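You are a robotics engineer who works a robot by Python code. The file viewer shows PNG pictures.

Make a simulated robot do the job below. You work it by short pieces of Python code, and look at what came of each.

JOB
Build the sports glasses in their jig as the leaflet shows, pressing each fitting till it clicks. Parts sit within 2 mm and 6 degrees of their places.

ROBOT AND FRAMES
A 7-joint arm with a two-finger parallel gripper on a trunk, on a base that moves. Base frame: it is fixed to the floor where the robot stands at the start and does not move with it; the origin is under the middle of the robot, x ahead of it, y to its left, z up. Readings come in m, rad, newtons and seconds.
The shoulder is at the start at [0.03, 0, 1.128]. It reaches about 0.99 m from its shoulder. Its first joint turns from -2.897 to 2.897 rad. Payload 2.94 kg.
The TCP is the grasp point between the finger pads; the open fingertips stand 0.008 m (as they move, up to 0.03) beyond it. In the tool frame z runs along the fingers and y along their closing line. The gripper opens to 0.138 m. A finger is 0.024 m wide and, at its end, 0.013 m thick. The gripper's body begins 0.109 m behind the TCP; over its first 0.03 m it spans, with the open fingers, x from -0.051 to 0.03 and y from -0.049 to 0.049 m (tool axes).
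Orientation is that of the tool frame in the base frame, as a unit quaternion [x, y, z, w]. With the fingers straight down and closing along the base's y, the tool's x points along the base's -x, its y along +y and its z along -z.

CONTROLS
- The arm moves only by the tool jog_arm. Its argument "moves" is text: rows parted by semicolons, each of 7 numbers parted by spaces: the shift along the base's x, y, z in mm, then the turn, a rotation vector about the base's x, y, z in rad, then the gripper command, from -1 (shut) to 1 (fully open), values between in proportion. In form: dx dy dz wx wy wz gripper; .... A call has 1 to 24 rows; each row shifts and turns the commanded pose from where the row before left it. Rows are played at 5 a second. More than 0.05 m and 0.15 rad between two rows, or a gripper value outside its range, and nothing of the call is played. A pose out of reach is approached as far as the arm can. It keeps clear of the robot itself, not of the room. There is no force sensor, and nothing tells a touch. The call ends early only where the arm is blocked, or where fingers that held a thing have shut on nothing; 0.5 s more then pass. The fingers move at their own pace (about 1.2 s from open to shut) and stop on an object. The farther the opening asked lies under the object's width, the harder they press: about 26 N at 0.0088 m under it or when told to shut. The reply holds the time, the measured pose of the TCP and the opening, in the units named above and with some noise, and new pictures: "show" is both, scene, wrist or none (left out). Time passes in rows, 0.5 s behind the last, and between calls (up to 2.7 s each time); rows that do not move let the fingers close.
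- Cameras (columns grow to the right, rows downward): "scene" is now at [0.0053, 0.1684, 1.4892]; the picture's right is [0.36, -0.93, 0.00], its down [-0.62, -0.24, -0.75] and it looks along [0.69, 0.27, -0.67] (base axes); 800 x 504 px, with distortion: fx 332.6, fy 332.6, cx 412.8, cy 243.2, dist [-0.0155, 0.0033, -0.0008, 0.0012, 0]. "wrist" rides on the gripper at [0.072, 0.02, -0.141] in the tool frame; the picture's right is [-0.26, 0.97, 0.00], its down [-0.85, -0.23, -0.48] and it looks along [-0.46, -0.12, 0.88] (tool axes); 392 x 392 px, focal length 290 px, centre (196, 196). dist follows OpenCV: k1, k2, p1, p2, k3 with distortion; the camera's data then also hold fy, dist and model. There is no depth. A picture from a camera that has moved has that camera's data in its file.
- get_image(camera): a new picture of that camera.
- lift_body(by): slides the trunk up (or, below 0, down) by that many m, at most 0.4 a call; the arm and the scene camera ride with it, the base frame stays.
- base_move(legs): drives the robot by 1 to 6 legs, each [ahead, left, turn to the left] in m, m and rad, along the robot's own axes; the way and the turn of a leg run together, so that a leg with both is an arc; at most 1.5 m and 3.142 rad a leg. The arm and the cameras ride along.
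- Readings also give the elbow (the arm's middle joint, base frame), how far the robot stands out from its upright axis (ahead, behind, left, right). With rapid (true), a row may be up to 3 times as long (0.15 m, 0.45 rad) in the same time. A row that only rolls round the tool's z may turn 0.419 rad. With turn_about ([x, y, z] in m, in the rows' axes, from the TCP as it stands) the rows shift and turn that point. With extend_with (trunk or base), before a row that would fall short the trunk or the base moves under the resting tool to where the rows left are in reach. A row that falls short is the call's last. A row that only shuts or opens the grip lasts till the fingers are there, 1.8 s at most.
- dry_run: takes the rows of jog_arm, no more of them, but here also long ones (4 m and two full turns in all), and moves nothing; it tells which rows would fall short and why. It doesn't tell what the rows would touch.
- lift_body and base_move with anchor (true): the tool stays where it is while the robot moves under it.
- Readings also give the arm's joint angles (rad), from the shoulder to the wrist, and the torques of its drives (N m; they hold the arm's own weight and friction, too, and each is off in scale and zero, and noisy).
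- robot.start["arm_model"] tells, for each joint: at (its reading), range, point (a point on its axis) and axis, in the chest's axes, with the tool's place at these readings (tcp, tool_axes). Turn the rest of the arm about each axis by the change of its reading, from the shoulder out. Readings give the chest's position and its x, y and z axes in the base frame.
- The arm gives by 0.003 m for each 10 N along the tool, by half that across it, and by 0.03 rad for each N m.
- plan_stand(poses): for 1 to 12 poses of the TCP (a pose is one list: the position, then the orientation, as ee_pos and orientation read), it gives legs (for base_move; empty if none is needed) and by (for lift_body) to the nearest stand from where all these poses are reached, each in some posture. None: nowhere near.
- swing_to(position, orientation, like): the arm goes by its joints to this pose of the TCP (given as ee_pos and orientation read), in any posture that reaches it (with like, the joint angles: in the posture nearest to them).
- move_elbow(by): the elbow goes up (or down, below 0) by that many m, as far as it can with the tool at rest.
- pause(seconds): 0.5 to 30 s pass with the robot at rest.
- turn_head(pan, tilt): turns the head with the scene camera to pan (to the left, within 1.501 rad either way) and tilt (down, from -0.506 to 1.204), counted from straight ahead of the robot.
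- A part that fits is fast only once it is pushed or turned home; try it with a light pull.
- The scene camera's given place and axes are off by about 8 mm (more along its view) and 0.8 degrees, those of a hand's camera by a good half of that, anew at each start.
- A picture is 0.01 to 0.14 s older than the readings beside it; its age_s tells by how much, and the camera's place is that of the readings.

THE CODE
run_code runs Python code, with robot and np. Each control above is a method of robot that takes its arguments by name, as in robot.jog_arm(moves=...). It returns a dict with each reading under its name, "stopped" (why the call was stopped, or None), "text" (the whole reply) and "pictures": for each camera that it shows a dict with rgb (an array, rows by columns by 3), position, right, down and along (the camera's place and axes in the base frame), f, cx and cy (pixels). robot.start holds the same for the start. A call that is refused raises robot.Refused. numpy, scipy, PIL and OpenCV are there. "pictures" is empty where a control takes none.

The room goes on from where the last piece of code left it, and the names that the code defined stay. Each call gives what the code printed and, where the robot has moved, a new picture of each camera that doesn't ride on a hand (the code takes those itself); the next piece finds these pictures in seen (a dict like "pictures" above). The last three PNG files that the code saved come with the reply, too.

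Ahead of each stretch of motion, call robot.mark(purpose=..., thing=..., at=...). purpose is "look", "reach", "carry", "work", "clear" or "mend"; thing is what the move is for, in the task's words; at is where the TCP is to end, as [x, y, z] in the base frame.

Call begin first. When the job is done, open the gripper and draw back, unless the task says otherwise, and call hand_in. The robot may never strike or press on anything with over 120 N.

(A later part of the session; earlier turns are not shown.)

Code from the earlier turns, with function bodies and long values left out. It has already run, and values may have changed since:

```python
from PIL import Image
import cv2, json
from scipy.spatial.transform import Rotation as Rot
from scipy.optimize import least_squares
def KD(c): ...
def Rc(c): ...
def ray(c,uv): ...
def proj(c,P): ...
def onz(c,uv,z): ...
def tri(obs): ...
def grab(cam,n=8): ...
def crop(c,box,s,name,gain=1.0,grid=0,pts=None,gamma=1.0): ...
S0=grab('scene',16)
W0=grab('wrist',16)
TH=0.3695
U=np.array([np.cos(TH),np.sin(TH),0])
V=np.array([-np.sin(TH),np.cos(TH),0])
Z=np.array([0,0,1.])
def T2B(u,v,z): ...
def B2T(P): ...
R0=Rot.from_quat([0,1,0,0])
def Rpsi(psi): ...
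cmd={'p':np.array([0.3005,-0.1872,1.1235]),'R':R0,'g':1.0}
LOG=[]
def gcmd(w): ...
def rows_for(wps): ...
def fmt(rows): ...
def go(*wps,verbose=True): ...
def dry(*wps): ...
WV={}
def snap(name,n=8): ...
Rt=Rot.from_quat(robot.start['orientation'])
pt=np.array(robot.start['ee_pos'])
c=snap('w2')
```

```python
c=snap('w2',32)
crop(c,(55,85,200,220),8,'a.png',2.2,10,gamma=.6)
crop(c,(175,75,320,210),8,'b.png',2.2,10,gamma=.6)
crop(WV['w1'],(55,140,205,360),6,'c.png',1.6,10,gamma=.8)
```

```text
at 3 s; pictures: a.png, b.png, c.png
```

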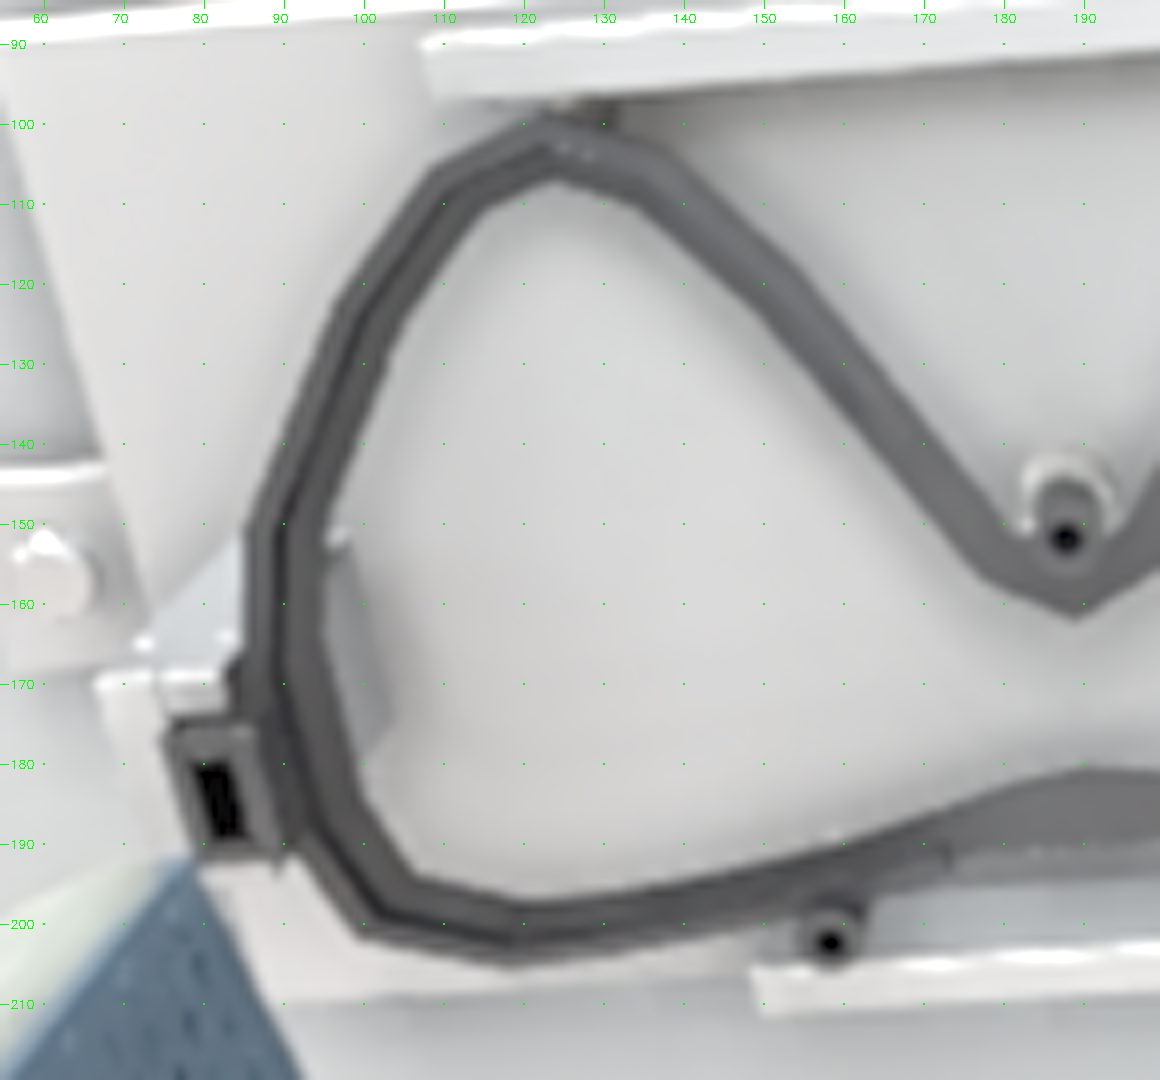

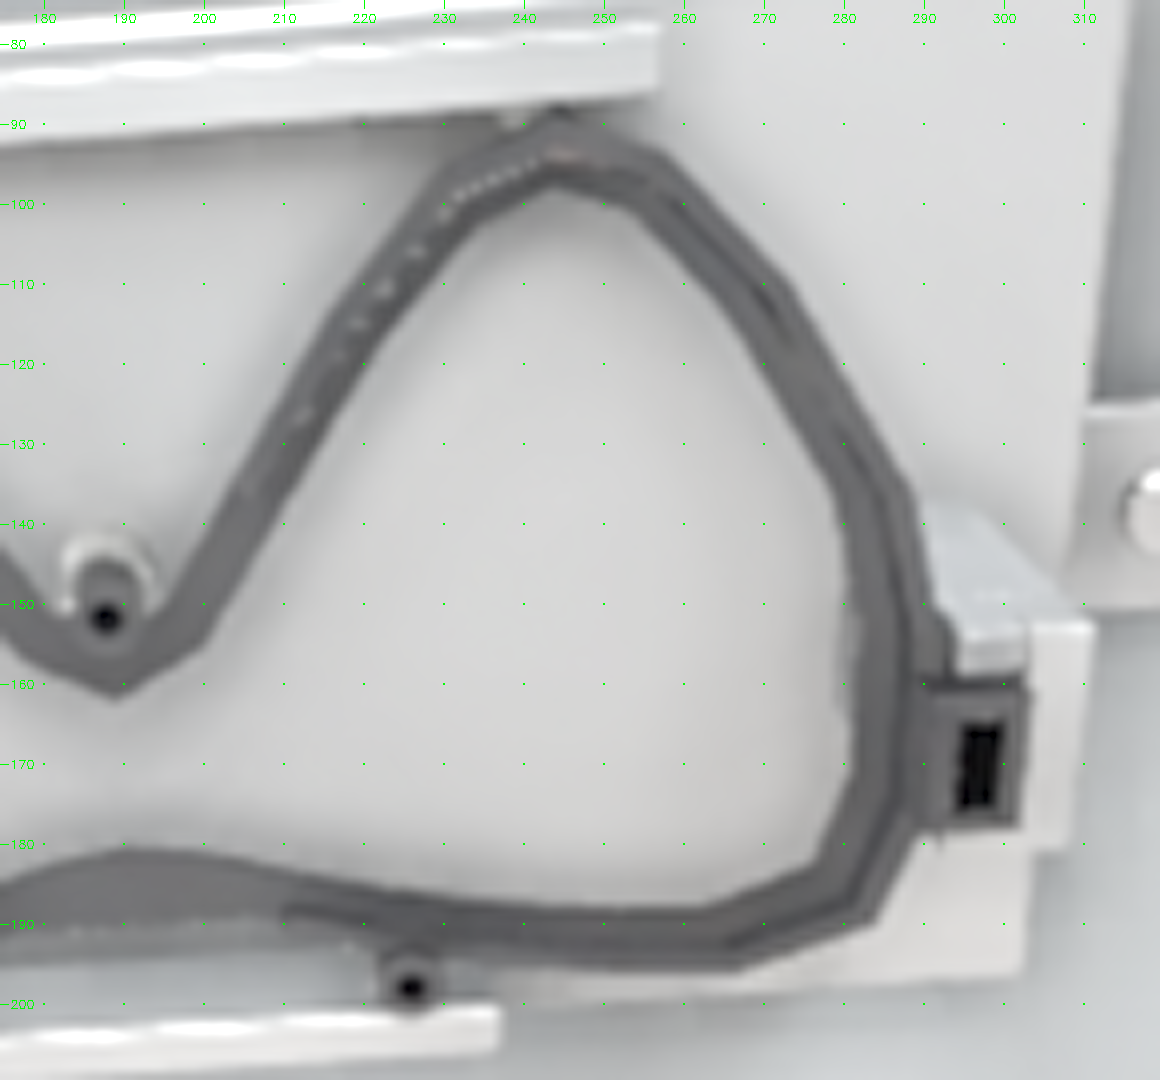

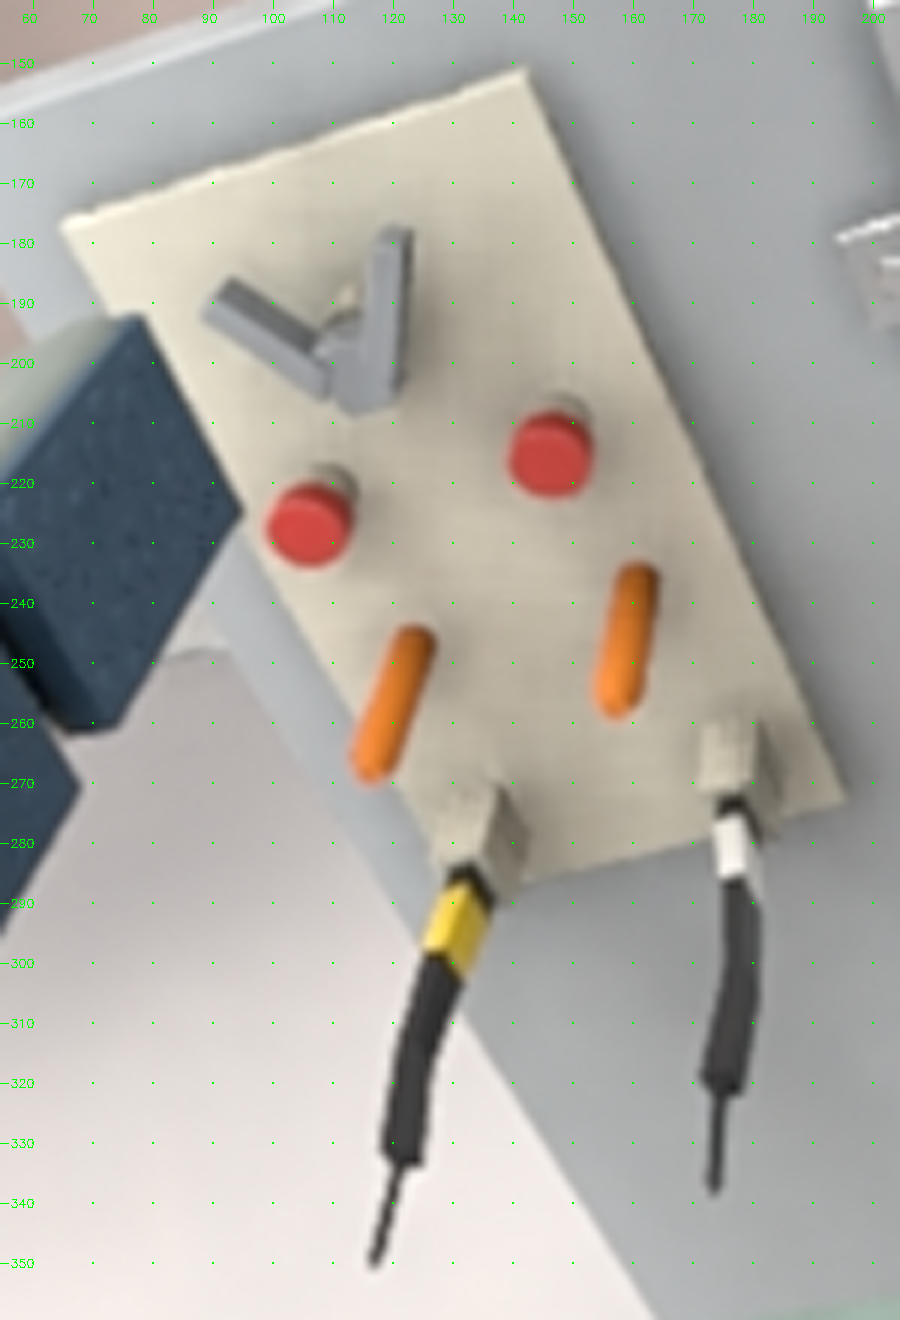

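```python
r=go((T2B(.53,.055,.915),Rpsi(1.35),gcmd(.10),.02))
c=snap('w3',16); crop(c,(0,0,392,392),3,'a.png',1.5,20)
S3=grab('scene',8)
```

```text
t 5.0 stopped None ee(T) [0.5289 0.0555 0.9148] err mm [-1.05  0.52 -0.2 ] rot err [-0.0032 -0.0031  0.0054] open 0.0994
  q [-0.436, 0.599, 0.089, 1.747, -0.072, 0.798, -0.796] tau [-0.04, -17.45, 0.08, -6.25, 0.03, -0.08, 0.12] chest [0.0, -0.0004, 1.1288]
at 5 s; pictures: scene, a.png
```

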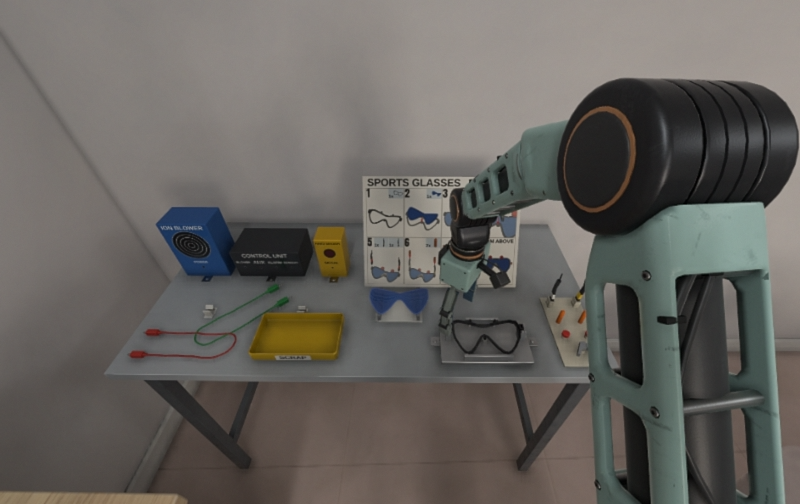

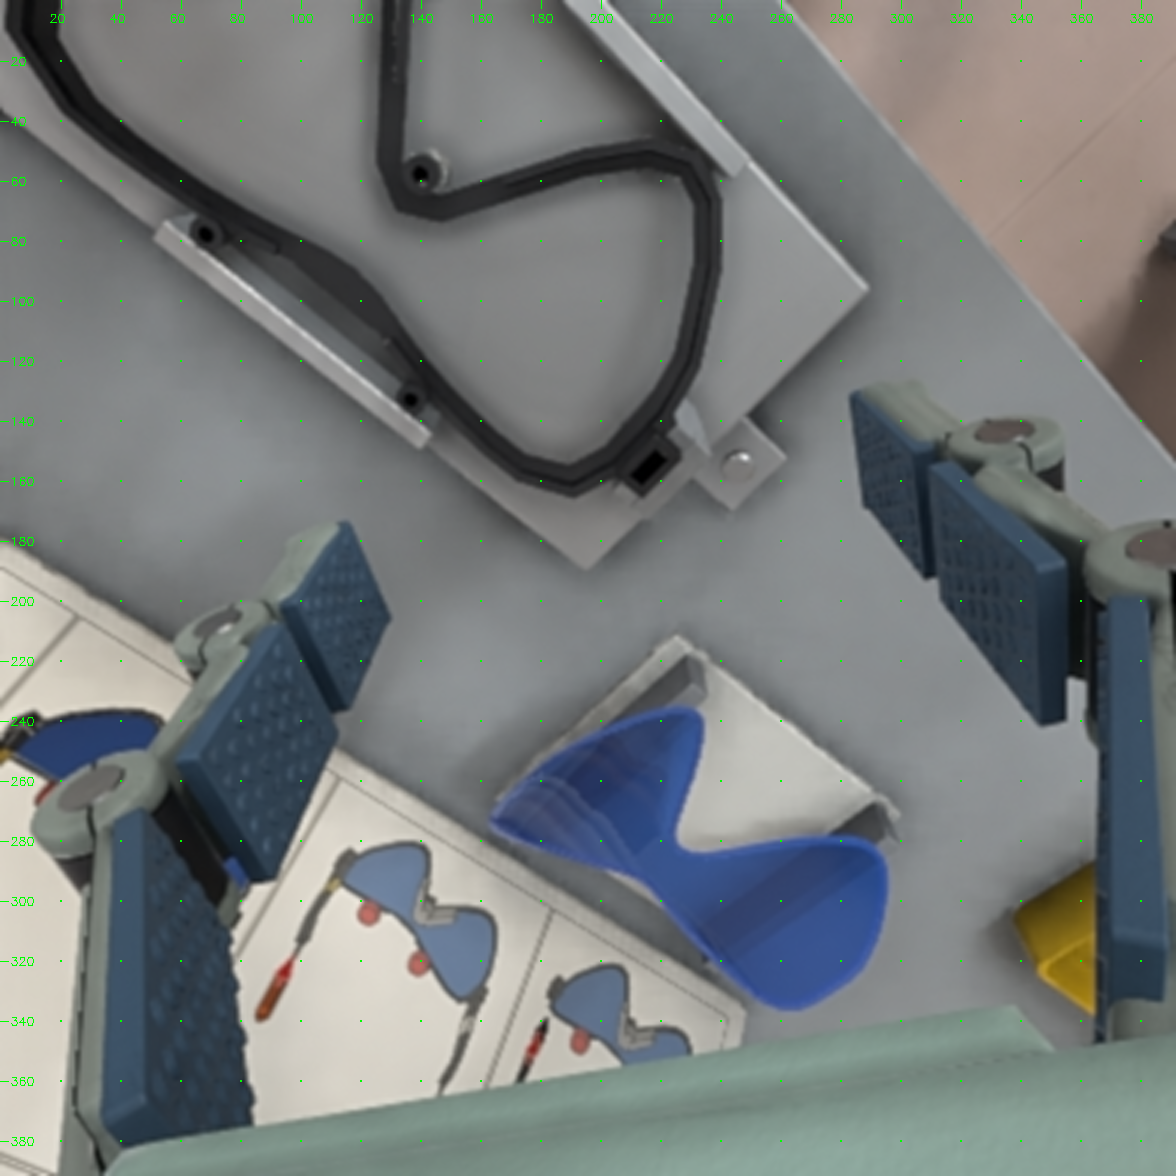

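```python
from scipy import ndimage as ndi
def gray(c): return c['rgbf'].mean(2)
def blob(c,uv,r=3.0,dark=True):
    g=gray(c); uv=np.array(uv,float)
    for it in range(6):
        xs=np.arange(-r,r+.01,.25); X,Y=np.meshgrid(xs,xs); m=X**2+Y**2<=r*r
        a=ndi.map_coordinates(g,[Y+uv[1],X+uv[0]],order=3)
        if not dark: a=-a
        lo=a[m].min(); hi=np.median(a[m&(X**2+Y**2>(r-.6)**2)])
        w=np.clip(lo+.6*(hi-lo)-a,0,.4*(hi-lo))*m
        uv=uv+[(w*X).sum()/w.sum(),(w*Y).sum()/w.sum()]
    return uv
def edgepts(c,a,b,hw=2.5,n=None,img=None):
    a=np.array(a,float);b=np.array(b,float);L=np.linalg.norm(b-a);t=(b-a)/L;nn=np.array([-t[1],t[0]])
    n=n or max(3,int(L)); s=np.arange(-hw,hw+.01,.125); out=[]
    I=c['rgbf'] if img is None else img[...,None]
    P=(a+np.linspace(0,1,n)[:,None]*(b-a))[:,None,:]+s[None,:,None]*nn
    pr=np.stack([ndi.map_coordinates(I[...,k],[P[...,1],P[...,0]],order=3,mode='nearest') for k in range(I.shape[2])],-1)
    G=np.linalg.norm(np.gradient(pr,axis=1),axis=2)
    for i in range(n):
        g=G[i];k=g.argmax(); w=np.clip(g-.6*g[k],0,None)*(abs(s-s[k])<1.3)
        out.append(P[i,0]+nn*((w*s).sum()/w.sum()+hw))
    return np.array(out)
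def fitline(pts):
    for it in range(3):
        m=pts.mean(0);n=np.linalg.svd(pts-m)[2][1];d=abs((pts-m)@n)
        pts=pts[d<=max(.25,2.5*np.median(d))]
    return np.array([n[0],n[1],-n@m])
def corner(c,p,q1,q2,L=14,hw=2.0,s0=2.5):
    p=np.array(p,float); ds=[(np.array(q,float)-p) for q in (q1,q2)]
    Ls=[min(L,np.linalg.norm(d)-1.5) for d in ds]; ds=[d/np.linalg.norm(d) for d in ds]
    for it in range(2):
        ls=[fitline(edgepts(c,p+d*s0,p+d*l,hw)) for d,l in zip(ds,Ls)]
        x=np.cross(*ls); p=x[:2]/x[2]
        ds=[np.array([-l[1],l[0]])*np.sign(np.array([-l[1],l[0]])@d) for l,d in zip(ls,ds)]
    return p
def montage(items,name,r=9,s=9,gain=1.8,gamma=.7,ncol=8):
    tiles=[]
    for lab,c,uv in items:
        xs=(np.arange(2*r*s+1)-r*s)/s; X,Y=np.meshgrid(xs+uv[0],xs+uv[1])
        a=cv2.remap(c['rgbf'].astype(np.float32),X.astype(np.float32),Y.astype(np.float32),cv2.INTER_CUBIC)
        a=np.ascontiguousarray((255*(np.clip(a*gain,0,255)/255)**gamma).astype(np.uint8))
        cv2.circle(a,(r*s,r*s),2,(255,0,255),-1); cv2.putText(a,lab,(2,12),0,.42,(0,255,0),1); a[-1]=0;a[:,-1]=0; tiles.append(a)
    while len(tiles)%ncol: tiles.append(tiles[0]*0)
    Image.fromarray(np.vstack([np.hstack(tiles[i:i+ncol]) for i in range(0,len(tiles),ncol)])).save(name)
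OBS={}
def add(v,k,uv): OBS[(v,k)]=np.array(uv,float)
c=WV['w1']
add('w1','hN',blob(c,(303.5,160),2.5));add('w1','hR',blob(c,(284.8,202),2.3));add('w1','hL',blob(c,(338,188),2.3));add('w1','sR',blob(c,(238,201),5))
add('w1','jFR',corner(c,(199.5,139.5),(390,78),(226,219),30));add('w1','jBR',corner(c,(226,219.5),(199.5,139.5),(250,212),14))
add('w1','tFL',corner(c,(142.5,151),(65,177),(195.5,273),30));add('w1','tFR',corner(c,(64.5,177),(142.5,151),(73,192),14));add('w1','tBL',corner(c,(195.5,273),(142.5,151),(185,276),12))
add('w1','tipW',(173.4,337.8));add('w1','tipY',(117,349.6))
c=WV['w0']
add('w0','tFL',corner(c,(324.5,174.8),(271,205.3),(365.5,249),30));add('w0','tFR',corner(c,(271,205.3),(324.5,174.8),(317.5,271.5),30));add('w0','tBL',corner(c,(365.5,249),(324.5,174.8),(358.5,252.3),12,s0=1.5))
add('w0','tipW',(387.0,290.4));add('w0','tipY',(346.9,307.6))
c=WV['w2']
add('w2','hN',blob(c,(187.8,151.7)));add('w2','hR',blob(c,(158.3,202.3)));add('w2','hL',blob(c,(225.8,197.9)));add('w2','sR',blob(c,(82,184.6),7));add('w2','sL',blob(c,(296.8,170.2),7.5))
add('w2','jFR',corner(c,(53,88),(316,67),(67,140),30));add('w2','jFL',corner(c,(316,67.5),(53,88),(311,122),30));add('w2','jBL',corner(c,(302.3,196.3),(303.5,181),(270,198.5),14))
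c=WV['w3']
add('w3','hN',blob(c,(140,57),3.5));add('w3','hR',blob(c,(68,77.5),3.5));add('w3','hL',blob(c,(136.3,132.5),3.5));add('w3','sL',blob(c,(216.5,155),7.5))
add('w3','jFL',corner(c,(289,96),(250,54),(250,136),30));add('w3','jBL',corner(c,(195,189.5),(212,172),(150,152),14))
montage([(v+k,WV[v],uv) for (v,k),uv in OBS.items()],'a.png')
for k in sorted(set(k for v,k in OBS)):
    o=[(WV[v],uv) for (v,kk),uv in OBS.items() if kk==k]
    if len(o)>1: P,res=tri(o); print(k,B2T(P),res)
for n,c in WV.items():
    Rt=Rot.from_quat(c['log']['orientation']); print(n,Rt.inv().apply(c['position']-np.array(c['log']['ee_pos'])),Rt.inv().apply(c['right']),Rt.inv().apply(c['along']))
```

```text
hL [0.5462 0.0148 0.8465] [array([ 0.4, -0.6]), array([-2.1,  0.5]), array([1.1, 1.4])]
hN [ 0.5046 -0.0134  0.8426] [array([ 0.5, -0.6]), array([-2.5,  0.3]), array([1.2, 1.9])]
hR [ 0.5465 -0.0424  0.8452] [array([ 0.4, -0.8]), array([-2.3,  0.6]), array([1.3, 1.9])]
jBL [0.5604 0.0849 0.8279] [array([-1.6,  0.2]), array([1.3, 0.9])]
jFL [0.4529 0.0848 0.8304] [array([-1.9,  0.4]), array([1.4, 0.9])]
jFR [ 0.4527 -0.1142  0.8174] [array([ 0.1, -0.6]), array([-0.2,  0.8])]
sL [0.5143 0.0635 0.871 ] [array([-2. ,  0.3]), array([1.6, 1.1])]
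sR [ 0.5175 -0.0923  0.8622] [array([-0. , -0.8]), array([-0.2,  1.2])]
tBL [ 0.6408 -0.1827  0.8138] [array([ 0. , -0.5]), array([0.1, 0.4])]
tFL [ 0.4476 -0.1826  0.8093] [array([ 0.1, -0.1]), array([-0. ,  0.1])]
tFR [ 0.4469 -0.2857  0.8081] [array([ 0. , -0.1]), array([0. , 0.1])]
tipW [ 0.6216 -0.2015  0.9262] [array([-0. , -0.1]), array([0. , 0.1])]
tipY [ 0.6212 -0.269   0.9259] [array([-0. ,  0.1]), array([-0. , -0.1])]
w0 [ 0.0712  0.0202 -0.1416] [-0.261   0.9654  0.0009] [-0.4587 -0.125   0.8798]
w1 [ 0.0702  0.0184 -0.1412] [-0.2611  0.9654  0.0004] [-0.4606 -0.125   0.8787]
w2 [ 0.0716  0.0186 -0.1418] [-0.263   0.9648  0.0004] [-0.4591 -0.1255  0.8795]
w3 [ 0.0729  0.0209 -0.1421] [-0.2629  0.9649 -0.002 ] [-0.4596 -0.1233  0.8795]
at 5 s; pictures: a.png
```

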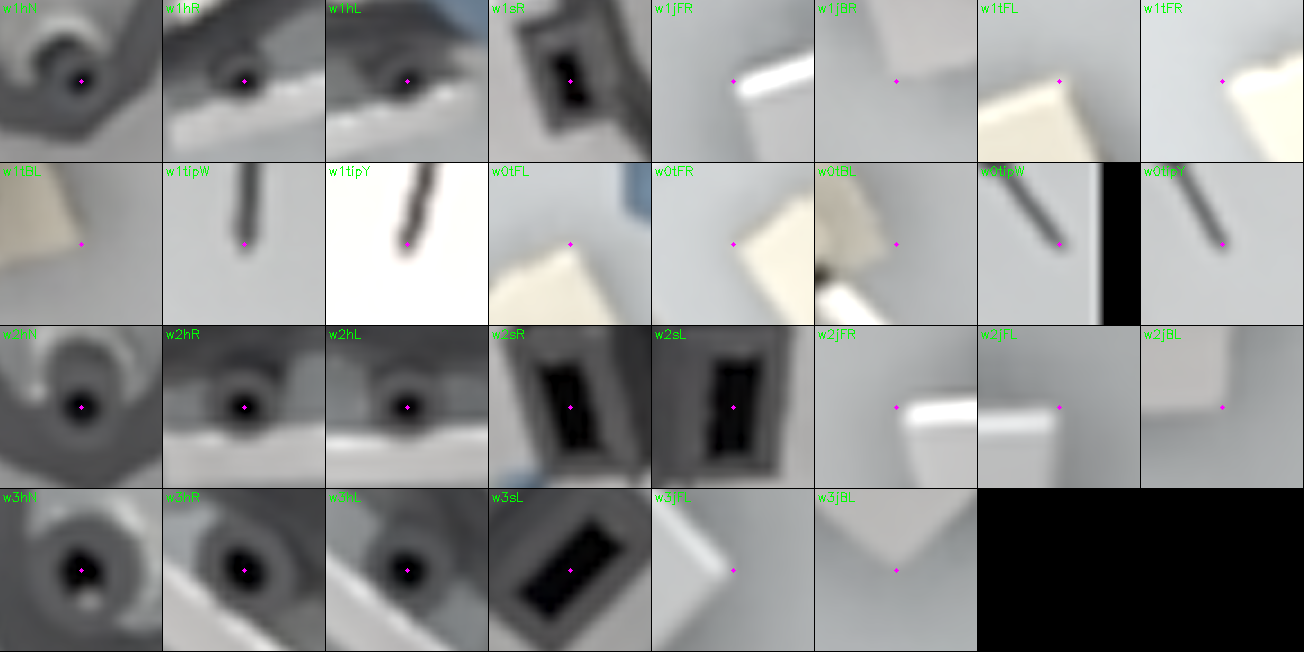

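```python
for n,c in WV.items():
    Rt=c['cmd']['R']; print(n,Rt.inv().apply(c['position']-c['cmd']['p']),Rt.inv().apply(c['right']),Rt.inv().apply(c['along']))
def Rcam(c): return Rot.from_matrix(Rc(c))
RTC=Rot.from_quat([(Rot.from_quat(c['log']['orientation']).inv()*Rcam(c)).as_quat() for c in WV.values()]).mean()
print(RTC.as_matrix())
for n,c in WV.items():
    Rt=Rcam(c)*RTC.inv(); print(n,Rt.inv().apply(c['position']-c['cmd']['p']),(Rt*c['cmd']['R'].inv()).as_rotvec())
crop(WV['w3'],(85,165,140,245),12,'a.png',1.8,5,gamma=.8)
crop(WV['w3'],(275,120,330,200),12,'b.png',1.8,5,gamma=.8)
```

```text
w0 [ 0.0715  0.0198 -0.1413] [-0.261   0.9654 -0.001 ] [-0.4587 -0.1232  0.88  ]
w1 [ 0.0714  0.0195 -0.1403] [-0.2582  0.9662  0.0006] [-0.4593 -0.1233  0.8796]
w2 [ 0.0699  0.0188 -0.143 ] [-0.26    0.9656 -0.0016] [-0.4599 -0.1225  0.8795]
w3 [ 0.0731  0.0223 -0.1419] [-0.2576  0.9663  0.0025] [-0.4595 -0.1247  0.8794]
[[-0.262  -0.8487 -0.4595]
 [ 0.9651 -0.2304 -0.1247]
 [-0.0001 -0.4761  0.8794]]
w0 [ 0.0716  0.02   -0.1412] [0.0012 0.0011 0.001 ]
w1 [ 0.0715  0.0197 -0.1403] [-0.0007  0.0006  0.004 ]
w2 [ 0.0699  0.0192 -0.143 ] [0.0014 0.0007 0.002 ]
w3 [ 0.0731  0.0223 -0.1419] [-0.0012 -0.0022  0.0045]
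at 5 s; pictures: a.png, b.png
```

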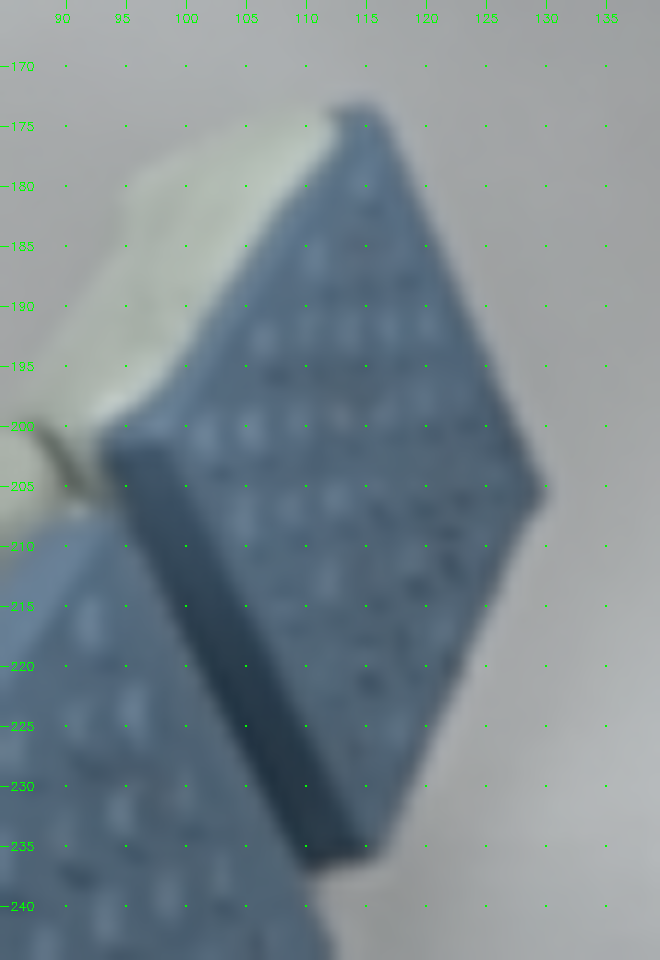

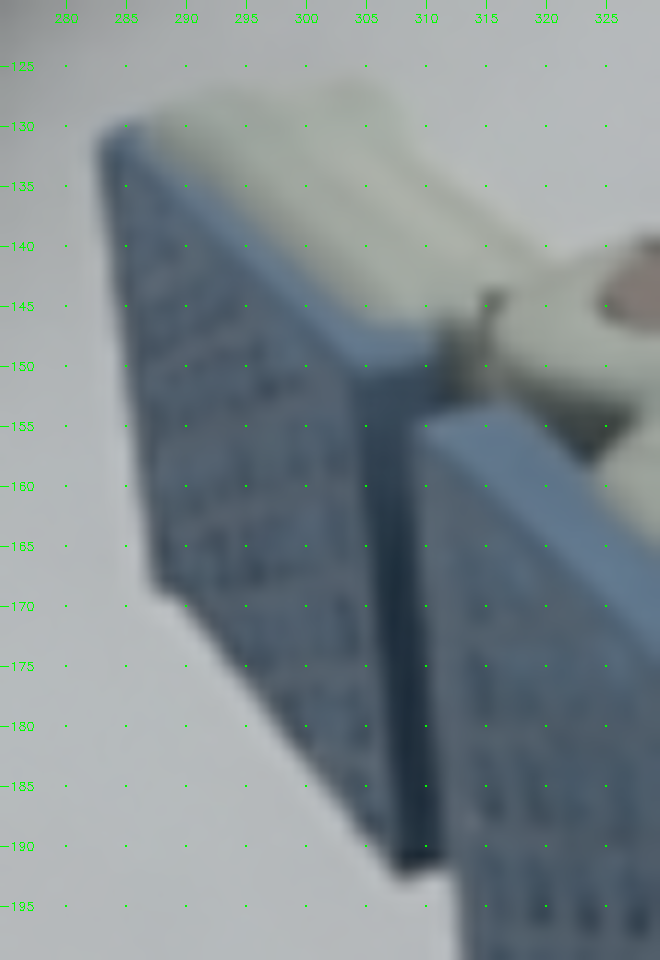

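```python
crop(WV['w0'],(38,185,103,270),12,'a.png',1.8,5,gamma=.8)
crop(WV['w0'],(320,118,385,203),12,'b.png',1.8,5,gamma=.8)
crop(WV['w3'],(155,205,305,345),8,'c.png',1.6,10,gamma=.9)
```

```text
at 5 s; pictures: a.png, b.png, c.png
```

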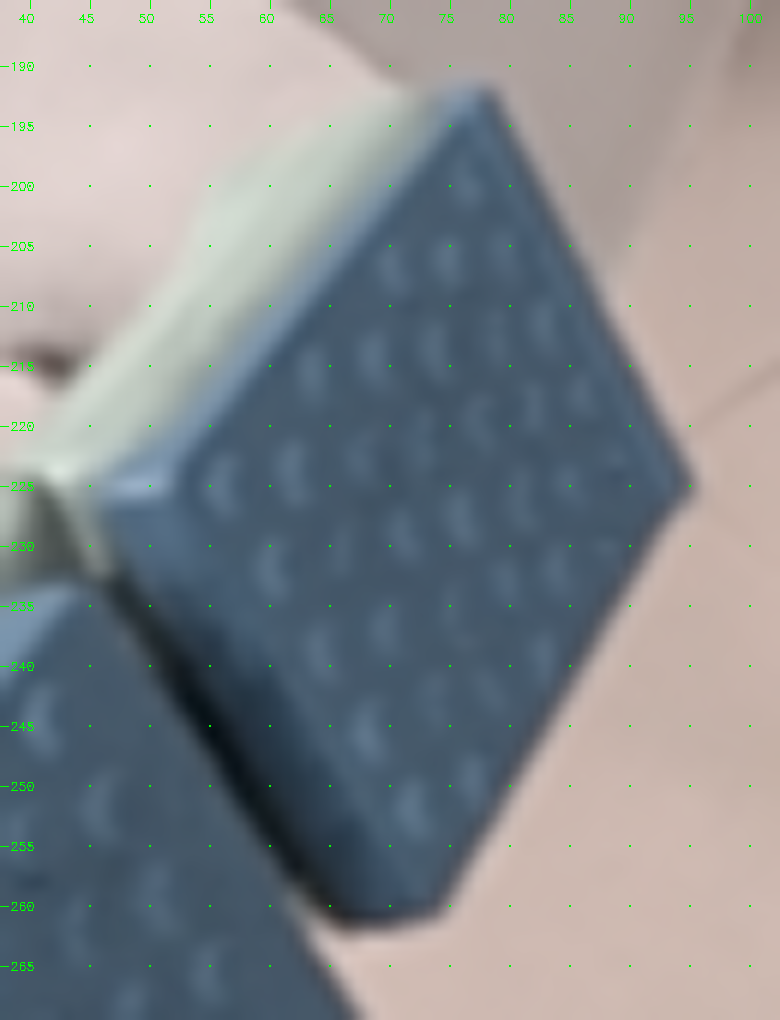

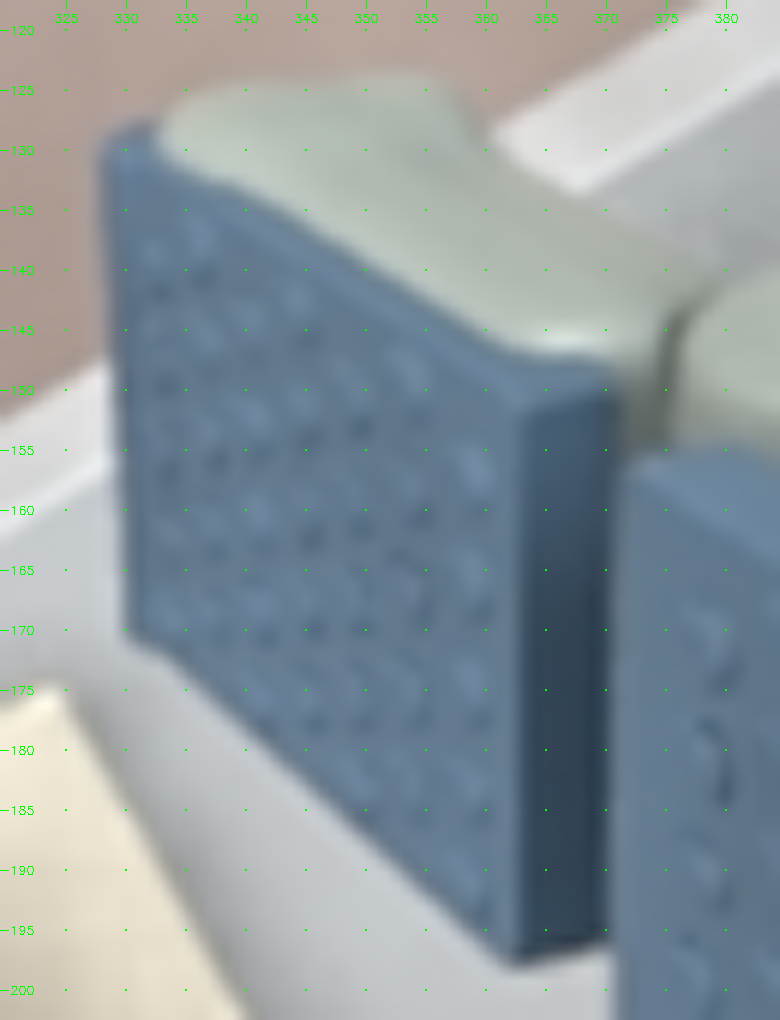

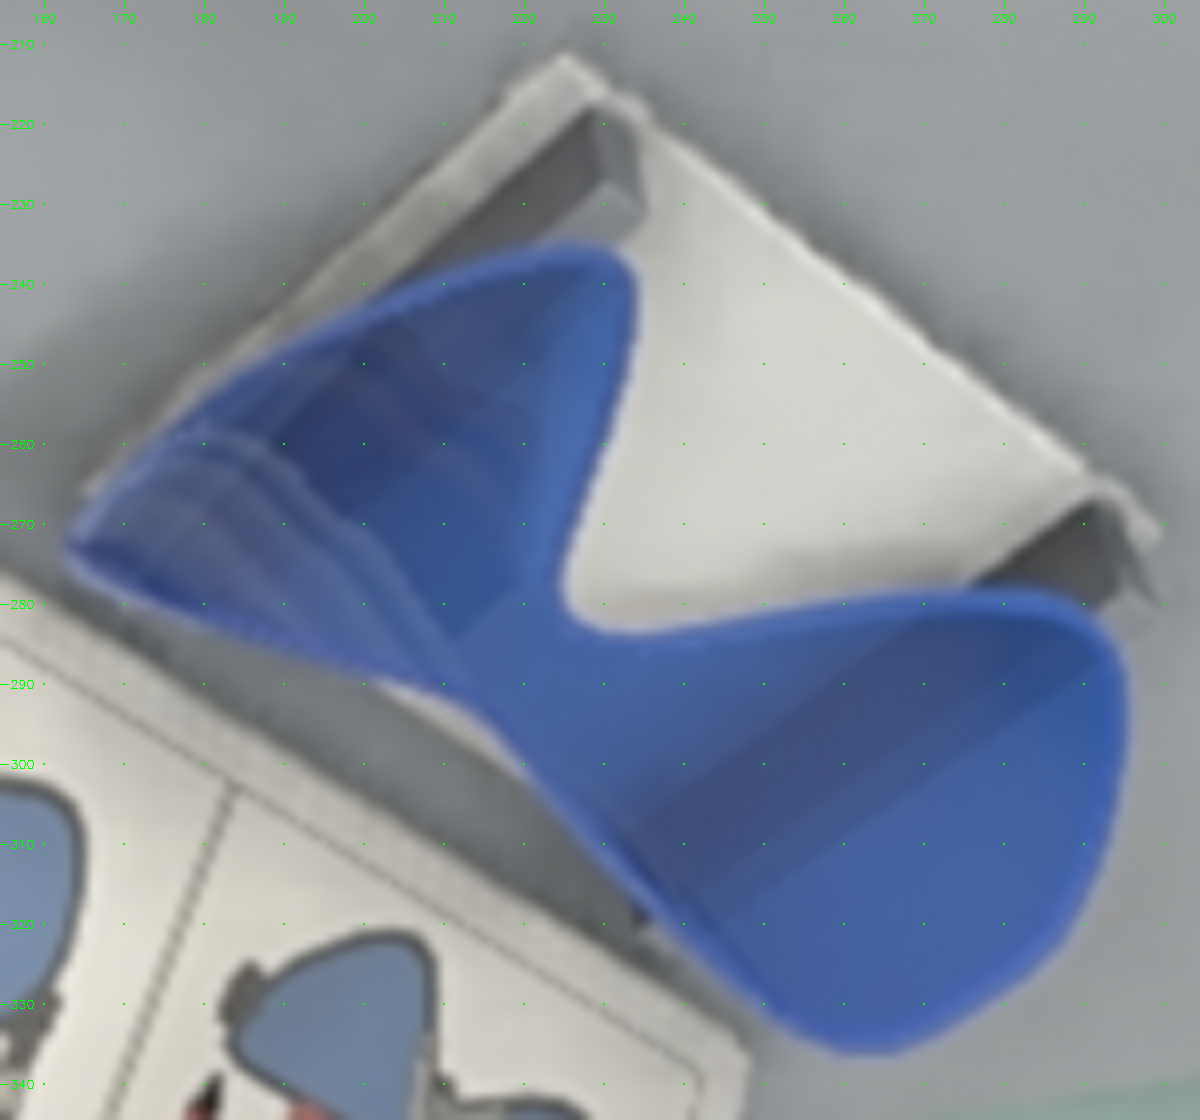

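```python
RB2T=Rot.from_rotvec([0,0,-TH])
PTC=np.array([0.0715,0.0197,-0.1415])
FOBS={} # (view,sy,sx,rear)
def fadd(v,d):
    for k,uv in d.items(): FOBS[(v,)+k]=np.array(uv,float)
fadd('w0',{(-1,1,0):(78.7,191.6),(-1,-1,0):(95.9,225.2),(-1,-1,1):(74.5,260.8),(-1,1,1):(51.5,225.5),(1,1,0):(327.6,129.0),(1,-1,0):(329.8,170.8),(1,1,1):(362.8,152.0),(1,-1,1):(362.2,198.4)})
fadd('w3',{(-1,1,0):(115.8,173.0),(-1,-1,0):(130.2,205.5),(-1,-1,1):(116.5,235.8),(-1,1,1):(99,201.5),(1,1,0):(282.6,130.8),(1,-1,0):(287.2,168.8),(1,1,1):(303.8,150.5),(1,-1,1):(307.5,193.2)})
def tool_meas(c):
    Rt=Rcam(c)*RTC.inv(); p=c['position']-Rt.apply(PTC)
    return B2T(p),RB2T*Rt
def mkcam(c,p,R):
    d=dict(c); M=R.as_matrix(); d.update(position=np.array(p),right=M[:,0],down=M[:,1],along=M[:,2]); return d
def pj(p,R,P,f=290.5):
    q=R.inv().apply(np.array(P)-p); return q[...,:2]/q[...,2:]*f+196
SOBS={}
HE={}
def BA(sp=.0006,sr=.0015,verbose=True,skip=(),extra=None):
    obs={k:v for k,v in OBS.items() if k not in skip and k[1] not in skip}
    cnt={}
    for v,k in obs: cnt[k]=cnt.get(k,0)+1
    for k in SOBS:
        if k in cnt: cnt[k]+=1
    keys=sorted(k for k in cnt if cnt[k]>1); obs={k:v for k,v in obs.items() if k[1] in keys}
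    views=[v for v in WV if any(vv==v for vv,k in obs)]; fv=sorted(set(k[0] for k in FOBS))
    tm={v:tool_meas(WV[v]) for v in views}
    P0=[]
    for k in keys:
        o=[(WV[v],uv) for (v,kk),uv in obs.items() if kk==k]
        if len(o)<2: o.append((S0,SOBS[k]))
        P0.append(B2T(tri(o)[0]))
    nv=len(views);nk=len(keys)
    x0=np.r_[np.zeros(12),np.zeros(6*nv),np.ravel(P0),.012,.022,0,[.015]*len(fv)]
    def un(x):
        pc=PTC+x[:3];Rc_=RTC*Rot.from_rotvec(x[3:6])
        sc=mkcam(S0,B2T(S0['position'])+x[6:9],RB2T*Rcam(S0)*Rot.from_rotvec(x[9:12]))
        d=x[12:12+6*nv].reshape(-1,6); tp={v:(tm[v][0]+d[i,:3],Rot.from_rotvec(d[i,3:])*tm[v][1]) for i,v in enumerate(views)}
        P=dict(zip(keys,x[12+6*nv:12+6*nv+3*nk].reshape(-1,3))); f=x[12+6*nv+3*nk:]
        return pc,Rc_,sc,d,tp,P,f
    def res(x,rep=False):
        pc,Rc_,sc,d,tp,P,f=un(x); r=[];lab=[]
        cm={v:(tp[v][0]+tp[v][1].apply(pc),(tp[v][1]*Rc_).as_matrix()) for v in views}
        for (v,k),uv in obs.items():
            q=(P[k]-cm[v][0])@cm[v][1]; e=q[:2]/q[2]*290.5+196-uv; r+=list(e/(.25 if k[0] in 'hs' else .5)); lab.append((v,k,e))
        for k,uv in SOBS.items():
            if k in P: e=proj(sc,P[k])[0]-uv; r+=list(e/.5); lab.append(('S',k,e))
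        M=Rc_.as_matrix()
        for (v,sy,sx,re),uv in FOBS.items():
            q=(np.array([sx*f[0],sy*(WV[v]['log']['opening']/2+f[2]),f[3+fv.index(v)]-re*f[1]])-pc)@M
            e=q[:2]/q[2]*290.5+196-uv; r+=list(e/.6); lab.append((v,(sy,sx,re),e))
        r+=list(x[:3]/.004)+list(x[3:6]/.008)+list(x[6:9]/.01)+list(x[9:12]/.014)+list(d[:,:3].ravel()/sp)+list(d[:,3:].ravel()/sr)
        r+=[(f[0]-.012)/.0005,f[2]/.0005,(f[3+fv.index('w0')]-.008)/.0007]
        if extra: r+=extra(P)
        return lab if rep else np.array(r)
    s=least_squares(res,x0,x_scale=1e-3,loss='soft_l1',f_scale=2)
    pc,Rc_,sc,d,tp,P,f=un(s.x); sd=np.sqrt(np.diag(np.linalg.inv(s.jac.T@s.jac)))
    HE.update(pc=pc,Rc=Rc_,sc=sc,tp=tp,P=P,f=f,fv=fv)
    if verbose:
        print('cost',s.cost,'HE',s.x[:6]*1000,'sd',sd[:6]*1000,'scene',s.x[6:12]*1000)
        for i,v in enumerate(views): print(v,(d[i]*1000).round(2),' ee-',((B2T(WV[v]['log']['ee_pos'])-tp[v][0])*1000).round(2),' cmd-',((B2T(WV[v]['cmd']['p'])-tp[v][0])*1000).round(2))
        for i,k in enumerate(keys): print(k,(P[k]*1000).round(2),(sd[12+6*nv+3*i:][:3]*1000).round(2))
        print('finger',f*1000,fv)
        print('big res',[(v,k,e.round(1)) for v,k,e in res(s.x,True) if np.abs(e).max()>.7])
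SOBS.update(hN=(484.5,337.0),sL=(450.6,325.6),sR=(521.0,325.5),tipW=(561.6,273.5),tipY=(589.5,273.7))
SOBS['tFR']=corner(S0,(609.7,365.5),(564.3,365.3),(595,340),25);SOBS['tFL']=corner(S0,(564.3,365.3),(609.5,365.5),(539,297.2),25);SOBS['tBL']=corner(S0,(539,297.2),(564.3,365.3),(548,297.2),25,s0=1.5)
SOBS['jFL']=corner(S0,(441.3,361.7),(533.5,362.5),(440,345),25);SOBS['jFR']=corner(S0,(533.8,362.5),(441.3,361.7),(529.5,347),25);SOBS['jBL']=corner(S0,(438.5,319.8),(450,319.8),(439.6,335),25)
def ex(P): return [(P['sL'][2]-P['sR'][2])/.0003,(P['hL'][2]-P['hR'][2])/.0003,(P['tFL'][2]-P['tFR'][2])/.001,(P['jFL'][2]-P['jFR'][2])/.001,(P['tipW'][2]-P['tipY'][2])/.0005]
BA(extra=ex)
```

```text
cost 33.24530482867346 HE [-3.538  -5.1492  2.4271  2.263   2.9977 -2.5472] sd [0.6277 0.509  1.2079 2.7023 2.6554 1.3118] scene [ 6.4475  1.5459  7.7306 14.9031  9.8528  1.8991]
w0 [ 0.44 -0.18  0.12 -0.3  -1.1  -0.47]  ee- [-0.75 -0.18 -0.12]  cmd- [-0.44 -0.2   0.18]
w1 [-0.56 -0.03 -0.21 -0.16  0.73 -0.09]  ee- [-0.86  1.43  0.45]  cmd- [0.54 0.05 1.45]
w2 [-0.36  0.26  0.45  0.03  0.06  0.24]  ee- [ 0.31  1.03 -0.73]  cmd- [-1.33 -0.04 -1.93]
w3 [ 0.45 -0.06 -0.39  0.25 -0.22 -0.09]  ee- [ 1.52  0.44 -0.21]  cmd- [ 2.57 -0.08 -0.01]
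hL [556.03  14.11 832.37] [1.15 0.54 2.23]
hN [512.08 -15.67 829.15] [0.9  0.47 2.17]
hR [555.75 -45.71 832.38] [1.14 0.57 2.21]
jBL [570.75  87.65 813.47] [1.7  1.19 3.3 ]
jFL [457.76  89.   811.14] [0.75 0.87 2.27]
jFR [ 456.46 -119.45  811.04] [0.86 0.83 2.24]
sL [523.1   65.54 856.85] [0.89 0.7  1.92]
sR [522.   -96.77 856.84] [0.94 0.62 1.9 ]
tBL [ 643.13 -186.34  810.88] [2.98 1.32 3.4 ]
tFL [ 450.12 -186.99  806.2 ] [1.18 0.96 2.4 ]
tFR [ 449.35 -289.66  805.92] [1.27 1.39 2.39]
tipW [ 624.28 -205.39  922.92] [2.18 1.13 2.18]
tipY [ 623.36 -272.61  922.85] [2.21 1.5  2.17]
finger [11.5361 34.1519  0.8391  7.9671 22.4491] ['w0', 'w3']
big res [('S', 'jBL', array([0.2, 0.7])), ('w0', (-1, -1, 0), array([-0.8, -0.9])), ('w0', (-1, -1, 1), array([-0. ,  1.5])), ('w0', (-1, 1, 1), array([ 0.7, -0.1])), ('w0', (1, 1, 0), array([ 0.8, -0.1])), ('w0', (1, -1, 0), array([ 0.7, -1.7])), ('w0', (1, 1, 1), array([-0.7, -0.5])), ('w0', (1, -1, 1), array([-0.3,  0.9])), ('w3', (-1, -1, 1), array([0.6, 1.2])), ('w3', (1, -1, 0), array([ 0.6, -1.5])), ('w3', (1, 1, 1), array([-0.9,  0.7])), ('w3', (1, -1, 1), array([-0.5,  0.8]))]
at 5 s; pictures: none, as the robot has not moved
```

```python
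def TP(v): return HE['tp'][v] if v in HE['tp'] else tool_meas(WV[v])
def CAM(v):
    p,R=TP(v); return mkcam(WV[v],p+R.apply(HE['pc']),R*HE['Rc'])
SC=HE['sc']
from skimage import measure
```

```text
Traceback (most recent call last):
  File "code14", line 6, in <module>
    from skimage import measure
ModuleNotFoundError: No module named 'skimage'
at 5 s; pictures: none, as the robot has not moved
```

```python
from scipy.spatial import cKDTree
def rays(c,uv):
    K,D=KD(c); n=cv2.undistortPoints(np.array(uv,float).reshape(-1,1,2),K,D).reshape(-1,2)
    d=np.c_[n,np.ones(len(n))]@Rc(c).T; return np.array(c['position']),d/np.linalg.norm(d,axis=1)[:,None]
def contour(img,thr,seed,s=4):
    m=(cv2.resize(img.astype(np.float32),None,fx=s,fy=s,interpolation=cv2.INTER_CUBIC)>thr).astype(np.uint8)
    n,lab=cv2.connectedComponents(m); m=(lab==lab[int(seed[1]*s),int(seed[0]*s)]).astype(np.uint8)
    cs=max(cv2.findContours(m,cv2.RETR_EXTERNAL,cv2.CHAIN_APPROX_NONE)[0],key=len)[:,0,:]
    p=(cs+.5)/s-.5
    return ndi.gaussian_filter1d(p,2,axis=0,mode='wrap')
def blue(c): a=c['rgbf']; return a[...,2]-a[...,1]
print(blue(WV['w3'])[300,270],blue(WV['w3'])[300,294],blue(WV['w3'])[300,310],blue(WV['w3'])[200,115],blue(S0)[300,380])
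LC={'w3':contour(blue(WV['w3']),22,(270,300)),'S':contour(blue(S0),20,(380,300))}
def lens_local(o,d,x):
    # x: u0,v0,z0,yaw,k,roll,pitch ; surface z=k*v^2
    R=Rot.from_rotvec([0,0,x[3]])*Rot.from_rotvec([x[5],x[6],0]); o=R.inv().apply(o-x[:3]); d=R.inv().apply(d)
    t=-o[2]/d[:,2]
    for i in range(12):
        P=o+d*t[:,None]; t=t-(P[:,2]-x[4]*P[:,1]**2)/np.minimum(d[:,2]-2*x[4]*P[:,1]*d[:,1],-.05)
    return (o+d*t[:,None])[:,:2]
def sdist(A,B):
    t=cKDTree(B); _,i=t.query(A); T=B[(i+2)%len(B)]-B[(i-2)%len(B)]; T/=np.linalg.norm(T,axis=1)[:,None]+1e-12
    D=A-B[i]; return D[:,0]*T[:,1]-D[:,1]*T[:,0]
RY={'w3':rays(CAM('w3'),LC['w3']),'S':rays(SC,LC['S'])}
def rl(y):
    x=np.r_[.62,y,0]; L={k:lens_local(*RY[k],x) for k in RY}
    return np.r_[sdist(L['w3'][::8],L['S']),sdist(L['w3'][::8]*[1,-1],L['w3']),sdist(L['S'][::5]*[1,-1],L['S']),y[4]*.1]*1000
s=least_squares(rl,[.19,.825,0,4.5,0],x_scale=[.001,.001,.01,.1,.01],loss='soft_l1',f_scale=.5); print(s.x,np.std(s.fun))
xL=np.r_[.62,s.x,0]
def plot2(curves,name,sc=7,ext=(.06,.09)):
    a=np.full((int(2*ext[0]*1000*sc),int(2*ext[1]*1000*sc),3),255,np.uint8)
    for g in np.arange(-.1,.1001,.01):
        X=int((ext[1]-g)*1000*sc);Y=int((ext[0]-g)*1000*sc); cv2.line(a,(X,0),(X,5000),(220,220,220));cv2.line(a,(0,Y),(5000,Y),(220,220,220))
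        cv2.putText(a,'%d'%round(g*1000),(X,12),0,.4,(0,0,0));cv2.putText(a,'%d'%round(g*1000),(0,Y),0,.4,(0,0,0))
    for C,col in zip(curves,[(255,0,0),(0,160,0),(0,0,255),(200,0,200),(0,180,180),(0,0,0),(255,150,0)]*3):
        for p in C: cv2.circle(a,(int((ext[1]-p[1])*1000*sc),int((ext[0]-p[0])*1000*sc)),1,col,-1)
    Image.fromarray(a).save(name)
L={k:lens_local(*RY[k],xL) for k in RY}
plot2([L['w3'],L['S'],L['w3']*[1,-1]],'a.png')
print('leaflet',tri([(SC,(364,286)),(CAM('w3'),(248,336.5))]),tri([(SC,(516,287.5)),(CAM('w2'),(104,290)),(CAM('w1'),(239,282))]))
o,d=ray(SC,(362.3,175.8));o2,d2=ray(SC,(522.3,177)); 
for t in (.85,.88,.9,.92): print(o+d*t, o2+d2*(d[2]*t/d2[2]))
```

```text
33.375 42.0 0.9375 10.0 31.1875
code15:20: RuntimeWarning: overflow encountered in square
  P=o+d*t[:,None]; t=t-(P[:,2]-x[4]*P[:,1]**2)/np.minimum(d[:,2]-2*x[4]*P[:,1]*d[:,1],-.05)
code15:20: RuntimeWarning: overflow encountered in multiply
  P=o+d*t[:,None]; t=t-(P[:,2]-x[4]*P[:,1]**2)/np.minimum(d[:,2]-2*x[4]*P[:,1]*d[:,1],-.05)
code15:20: RuntimeWarning: overflow encountered in divide
  P=o+d*t[:,None]; t=t-(P[:,2]-x[4]*P[:,1]**2)/np.minimum(d[:,2]-2*x[4]*P[:,1]*d[:,1],-.05)
code15:20: RuntimeWarning: invalid value encountered in subtract
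  P=o+d*t[:,None]; t=t-(P[:,2]-x[4]*P[:,1]**2)/np.minimum(d[:,2]-2*x[4]*P[:,1]*d[:,1],-.05)
Traceback (most recent call last):
  File "code15", line 29, in <module>
    s=least_squares(rl,[.19,.825,0,4.5,0],x_scale=[.001,.001,.01,.1,.01],loss='soft_l1',f_scale=.5); print(s.x,np.std(s.fun))
  File "code15", line 28, in rl
    return np.r_[sdist(L['w3'][::8],L['S']),sdist(L['w3'][::8]*[1,-1],L['w3']),sdist(L['S'][::5]*[1,-1],L['S']),y[4]*.1]*1000
                 ~~~~~^^^^^^^^^^^^^^^^^^^^^
  File "code15", line 23, in sdist
    t=cKDTree(B); _,i=t.query(A); T=B[(i+2)%len(B)]-B[(i-2)%len(B)]; T/=np.linalg.norm(T,axis=1)[:,None]+1e-12
ValueError: data must be finite, check for nan or inf values
at 5 s; pictures: none, as the robot has not moved
```

```python
from scipy.interpolate import CubicSpline
x0=np.array([.62,.19,.83,0,4.5,0,0])
Ls=lens_local(*RY['S'],x0); 
Ls[:,1]-=(Ls[:,1].max()+Ls[:,1].min())/2
# order: from brow centre via +v to notch
cr=np.where(np.sign(Ls[:,1])!=np.sign(np.roll(Ls[:,1],-1)))[0]; ib=cr[np.argmax(Ls[cr,0])]
Lr=np.roll(Ls,-ib,0)
if Lr[20,1]<0: Lr=Lr[::-1]
H=Lr[Lr[:,1]>0]; sarc=np.r_[0,np.cumsum(np.linalg.norm(np.diff(H,axis=0),axis=1))]; NH=25
H0=np.stack([np.interp(np.linspace(0,sarc[-1],NH),sarc,H[:,k]) for k in (0,1)],1); H0[0,1]=H0[-1,1]=0
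ub=H0[0,0]; H0[:,0]-=ub
Tn=np.gradient(H0,axis=0);Tn/=np.linalg.norm(Tn,axis=1)[:,None];N0=np.c_[Tn[:,1],-Tn[:,0]];N0[0]=[1,0];N0[-1]=[-1,0]
def outline(off,k,k4=0,n=600):
    Hh=H0+N0*np.r_[0,off][:,None]; F=np.r_[Hh,(Hh*[1,-1])[-2::-1]]
    C=CubicSpline(np.arange(len(F)),F,bc_type='periodic')(np.linspace(0,len(F)-1,n,endpoint=False))
    return np.c_[C,k*C[:,1]**2+k4*C[:,1]**4]
def lpose(y): return np.array(y[:3]),Rot.from_rotvec([0,0,y[3]])*Rot.from_rotvec([y[4],y[5],0])
def fitlens(views,y0):
    def r(y):
        p,R=lpose(y); C=p+R.apply(outline(y[8:],y[6],y[7]))
        return np.concatenate([w*sdist(pts,proj(c,C)) for c,pts,w in views]+[np.diff(y[8:],2)*300,[y[4]*100,y[5]*200,y[7]/100]])
    s=least_squares(r,y0,x_scale=np.r_[.001,.001,.001,.01,.01,.01,.1,20,[.001]*(NH-1)],loss='soft_l1',f_scale=.5,max_nfev=60)
    print(s.x[:8],np.std(s.fun)); return s.x
yL=fitlens([(CAM('w3'),LC['w3'][::8],1),(SC,LC['S'][::6],1)],np.r_[.62+ub,.19,.83,0,0,0,4.5,0,np.zeros(NH-1)])
C=outline(yL[8:],yL[6],yL[7]); plot2([C[:,:2]+[.04,0]],'a.png'); print(C.max(0),C.min(0),C[300])
print('leaflet',tri([(SC,(364,286)),(CAM('w3'),(248,336.5))]),tri([(SC,(516,287.5)),(CAM('w2'),(104,290)),(CAM('w1'),(239,282))]))
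o,d=ray(SC,(362.3,175.8));o2,d2=ray(SC,(522.3,177)); 
for t in (.85,.88,.9,.92): print(o+d*t, o2+d2*(d[2]*t/d2[2]))
```

```text
[ 0.6535  0.1875  0.8183  0.0046  0.0168 -0.0007  3.8109 77.5736] 0.2275303924997174
Traceback (most recent call last):
  File "code16", line 26, in <module>
    C=outline(yL[8:],yL[6],yL[7]); plot2([C[:,:2]+[.04,0]],'a.png'); print(C.max(0),C.min(0),C[300])
                                   ^^^^^
NameError: name 'plot2' is not defined
at 5 s; pictures: none, as the robot has not moved
```

```python
def plot2(curves,name,sc=7,ext=(.06,.09)):
    a=np.full((int(2*ext[0]*1000*sc),int(2*ext[1]*1000*sc),3),255,np.uint8)
    for g in np.arange(-.1,.1001,.01):
        X=int((ext[1]-g)*1000*sc);Y=int((ext[0]-g)*1000*sc); cv2.line(a,(X,0),(X,5000),(220,220,220));cv2.line(a,(0,Y),(5000,Y),(220,220,220))
        cv2.putText(a,'%d'%round(g*1000),(X,12),0,.4,(0,0,0));cv2.putText(a,'%d'%round(g*1000),(0,Y),0,.4,(0,0,0))
    for C,col in zip(curves,[(255,0,0),(0,160,0),(0,0,255),(200,0,200),(0,180,180),(0,0,0),(255,150,0)]*3):
        for p in C: cv2.circle(a,(int((ext[1]-p[1])*1000*sc),int((ext[0]-p[0])*1000*sc)),1,col,-1)
    Image.fromarray(a).save(name)
C=outline(yL[8:],yL[6],yL[7]); plot2([C[:,:2]+[.04,0]],'a.png'); print(C.max(0),C.min(0),C[300])
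print('leaflet',tri([(SC,(364,286)),(CAM('w3'),(248,336.5))]),tri([(SC,(516,287.5)),(CAM('w2'),(104,290)),(CAM('w1'),(239,282))]))
o,d=ray(SC,(362.3,175.8));o2,d2=ray(SC,(522.3,177)); 
for t in (.85,.88,.9,.92): print(o+d*t, o2+d2*(d[2]*t/d2[2]))
# overlay on frame
P=HE['P']; Cf=C+[.551,-.0157,.825]
crop(WV['w2'],(55,75,320,220),5,'b.png',2.2,10,gamma=.6,pts=proj(CAM('w2'),Cf[::5]))
crop(WV['w3'],(0,0,265,190),5,'c.png',2.2,10,gamma=.6,pts=proj(CAM('w3'),Cf[::5]))
```

```text
[0.0068 0.0737 0.023 ] [-0.0733 -0.0737  0.    ] [-0.0227  0.      0.    ]
leaflet (array([0.6897, 0.2853, 0.8052]), [array([-0. , -0.2]), array([ 0.1, -0.3])]) (array([ 0.6823, -0.1322,  0.8075]), [array([-0.5, -0.2]), array([-1.2,  0.5]), array([-0.3, -0.7])])
[0.8047 0.2765 1.0827] [ 0.8005 -0.12    1.0827]
[0.8306 0.2807 1.0681] [ 0.8262 -0.1298  1.0681]
[0.8478 0.2835 1.0583] [ 0.8433 -0.1363  1.0583]
[0.865  0.2864 1.0486] [ 0.8604 -0.1428  1.0486]
at 5 s; pictures: a.png, b.png, c.png
```

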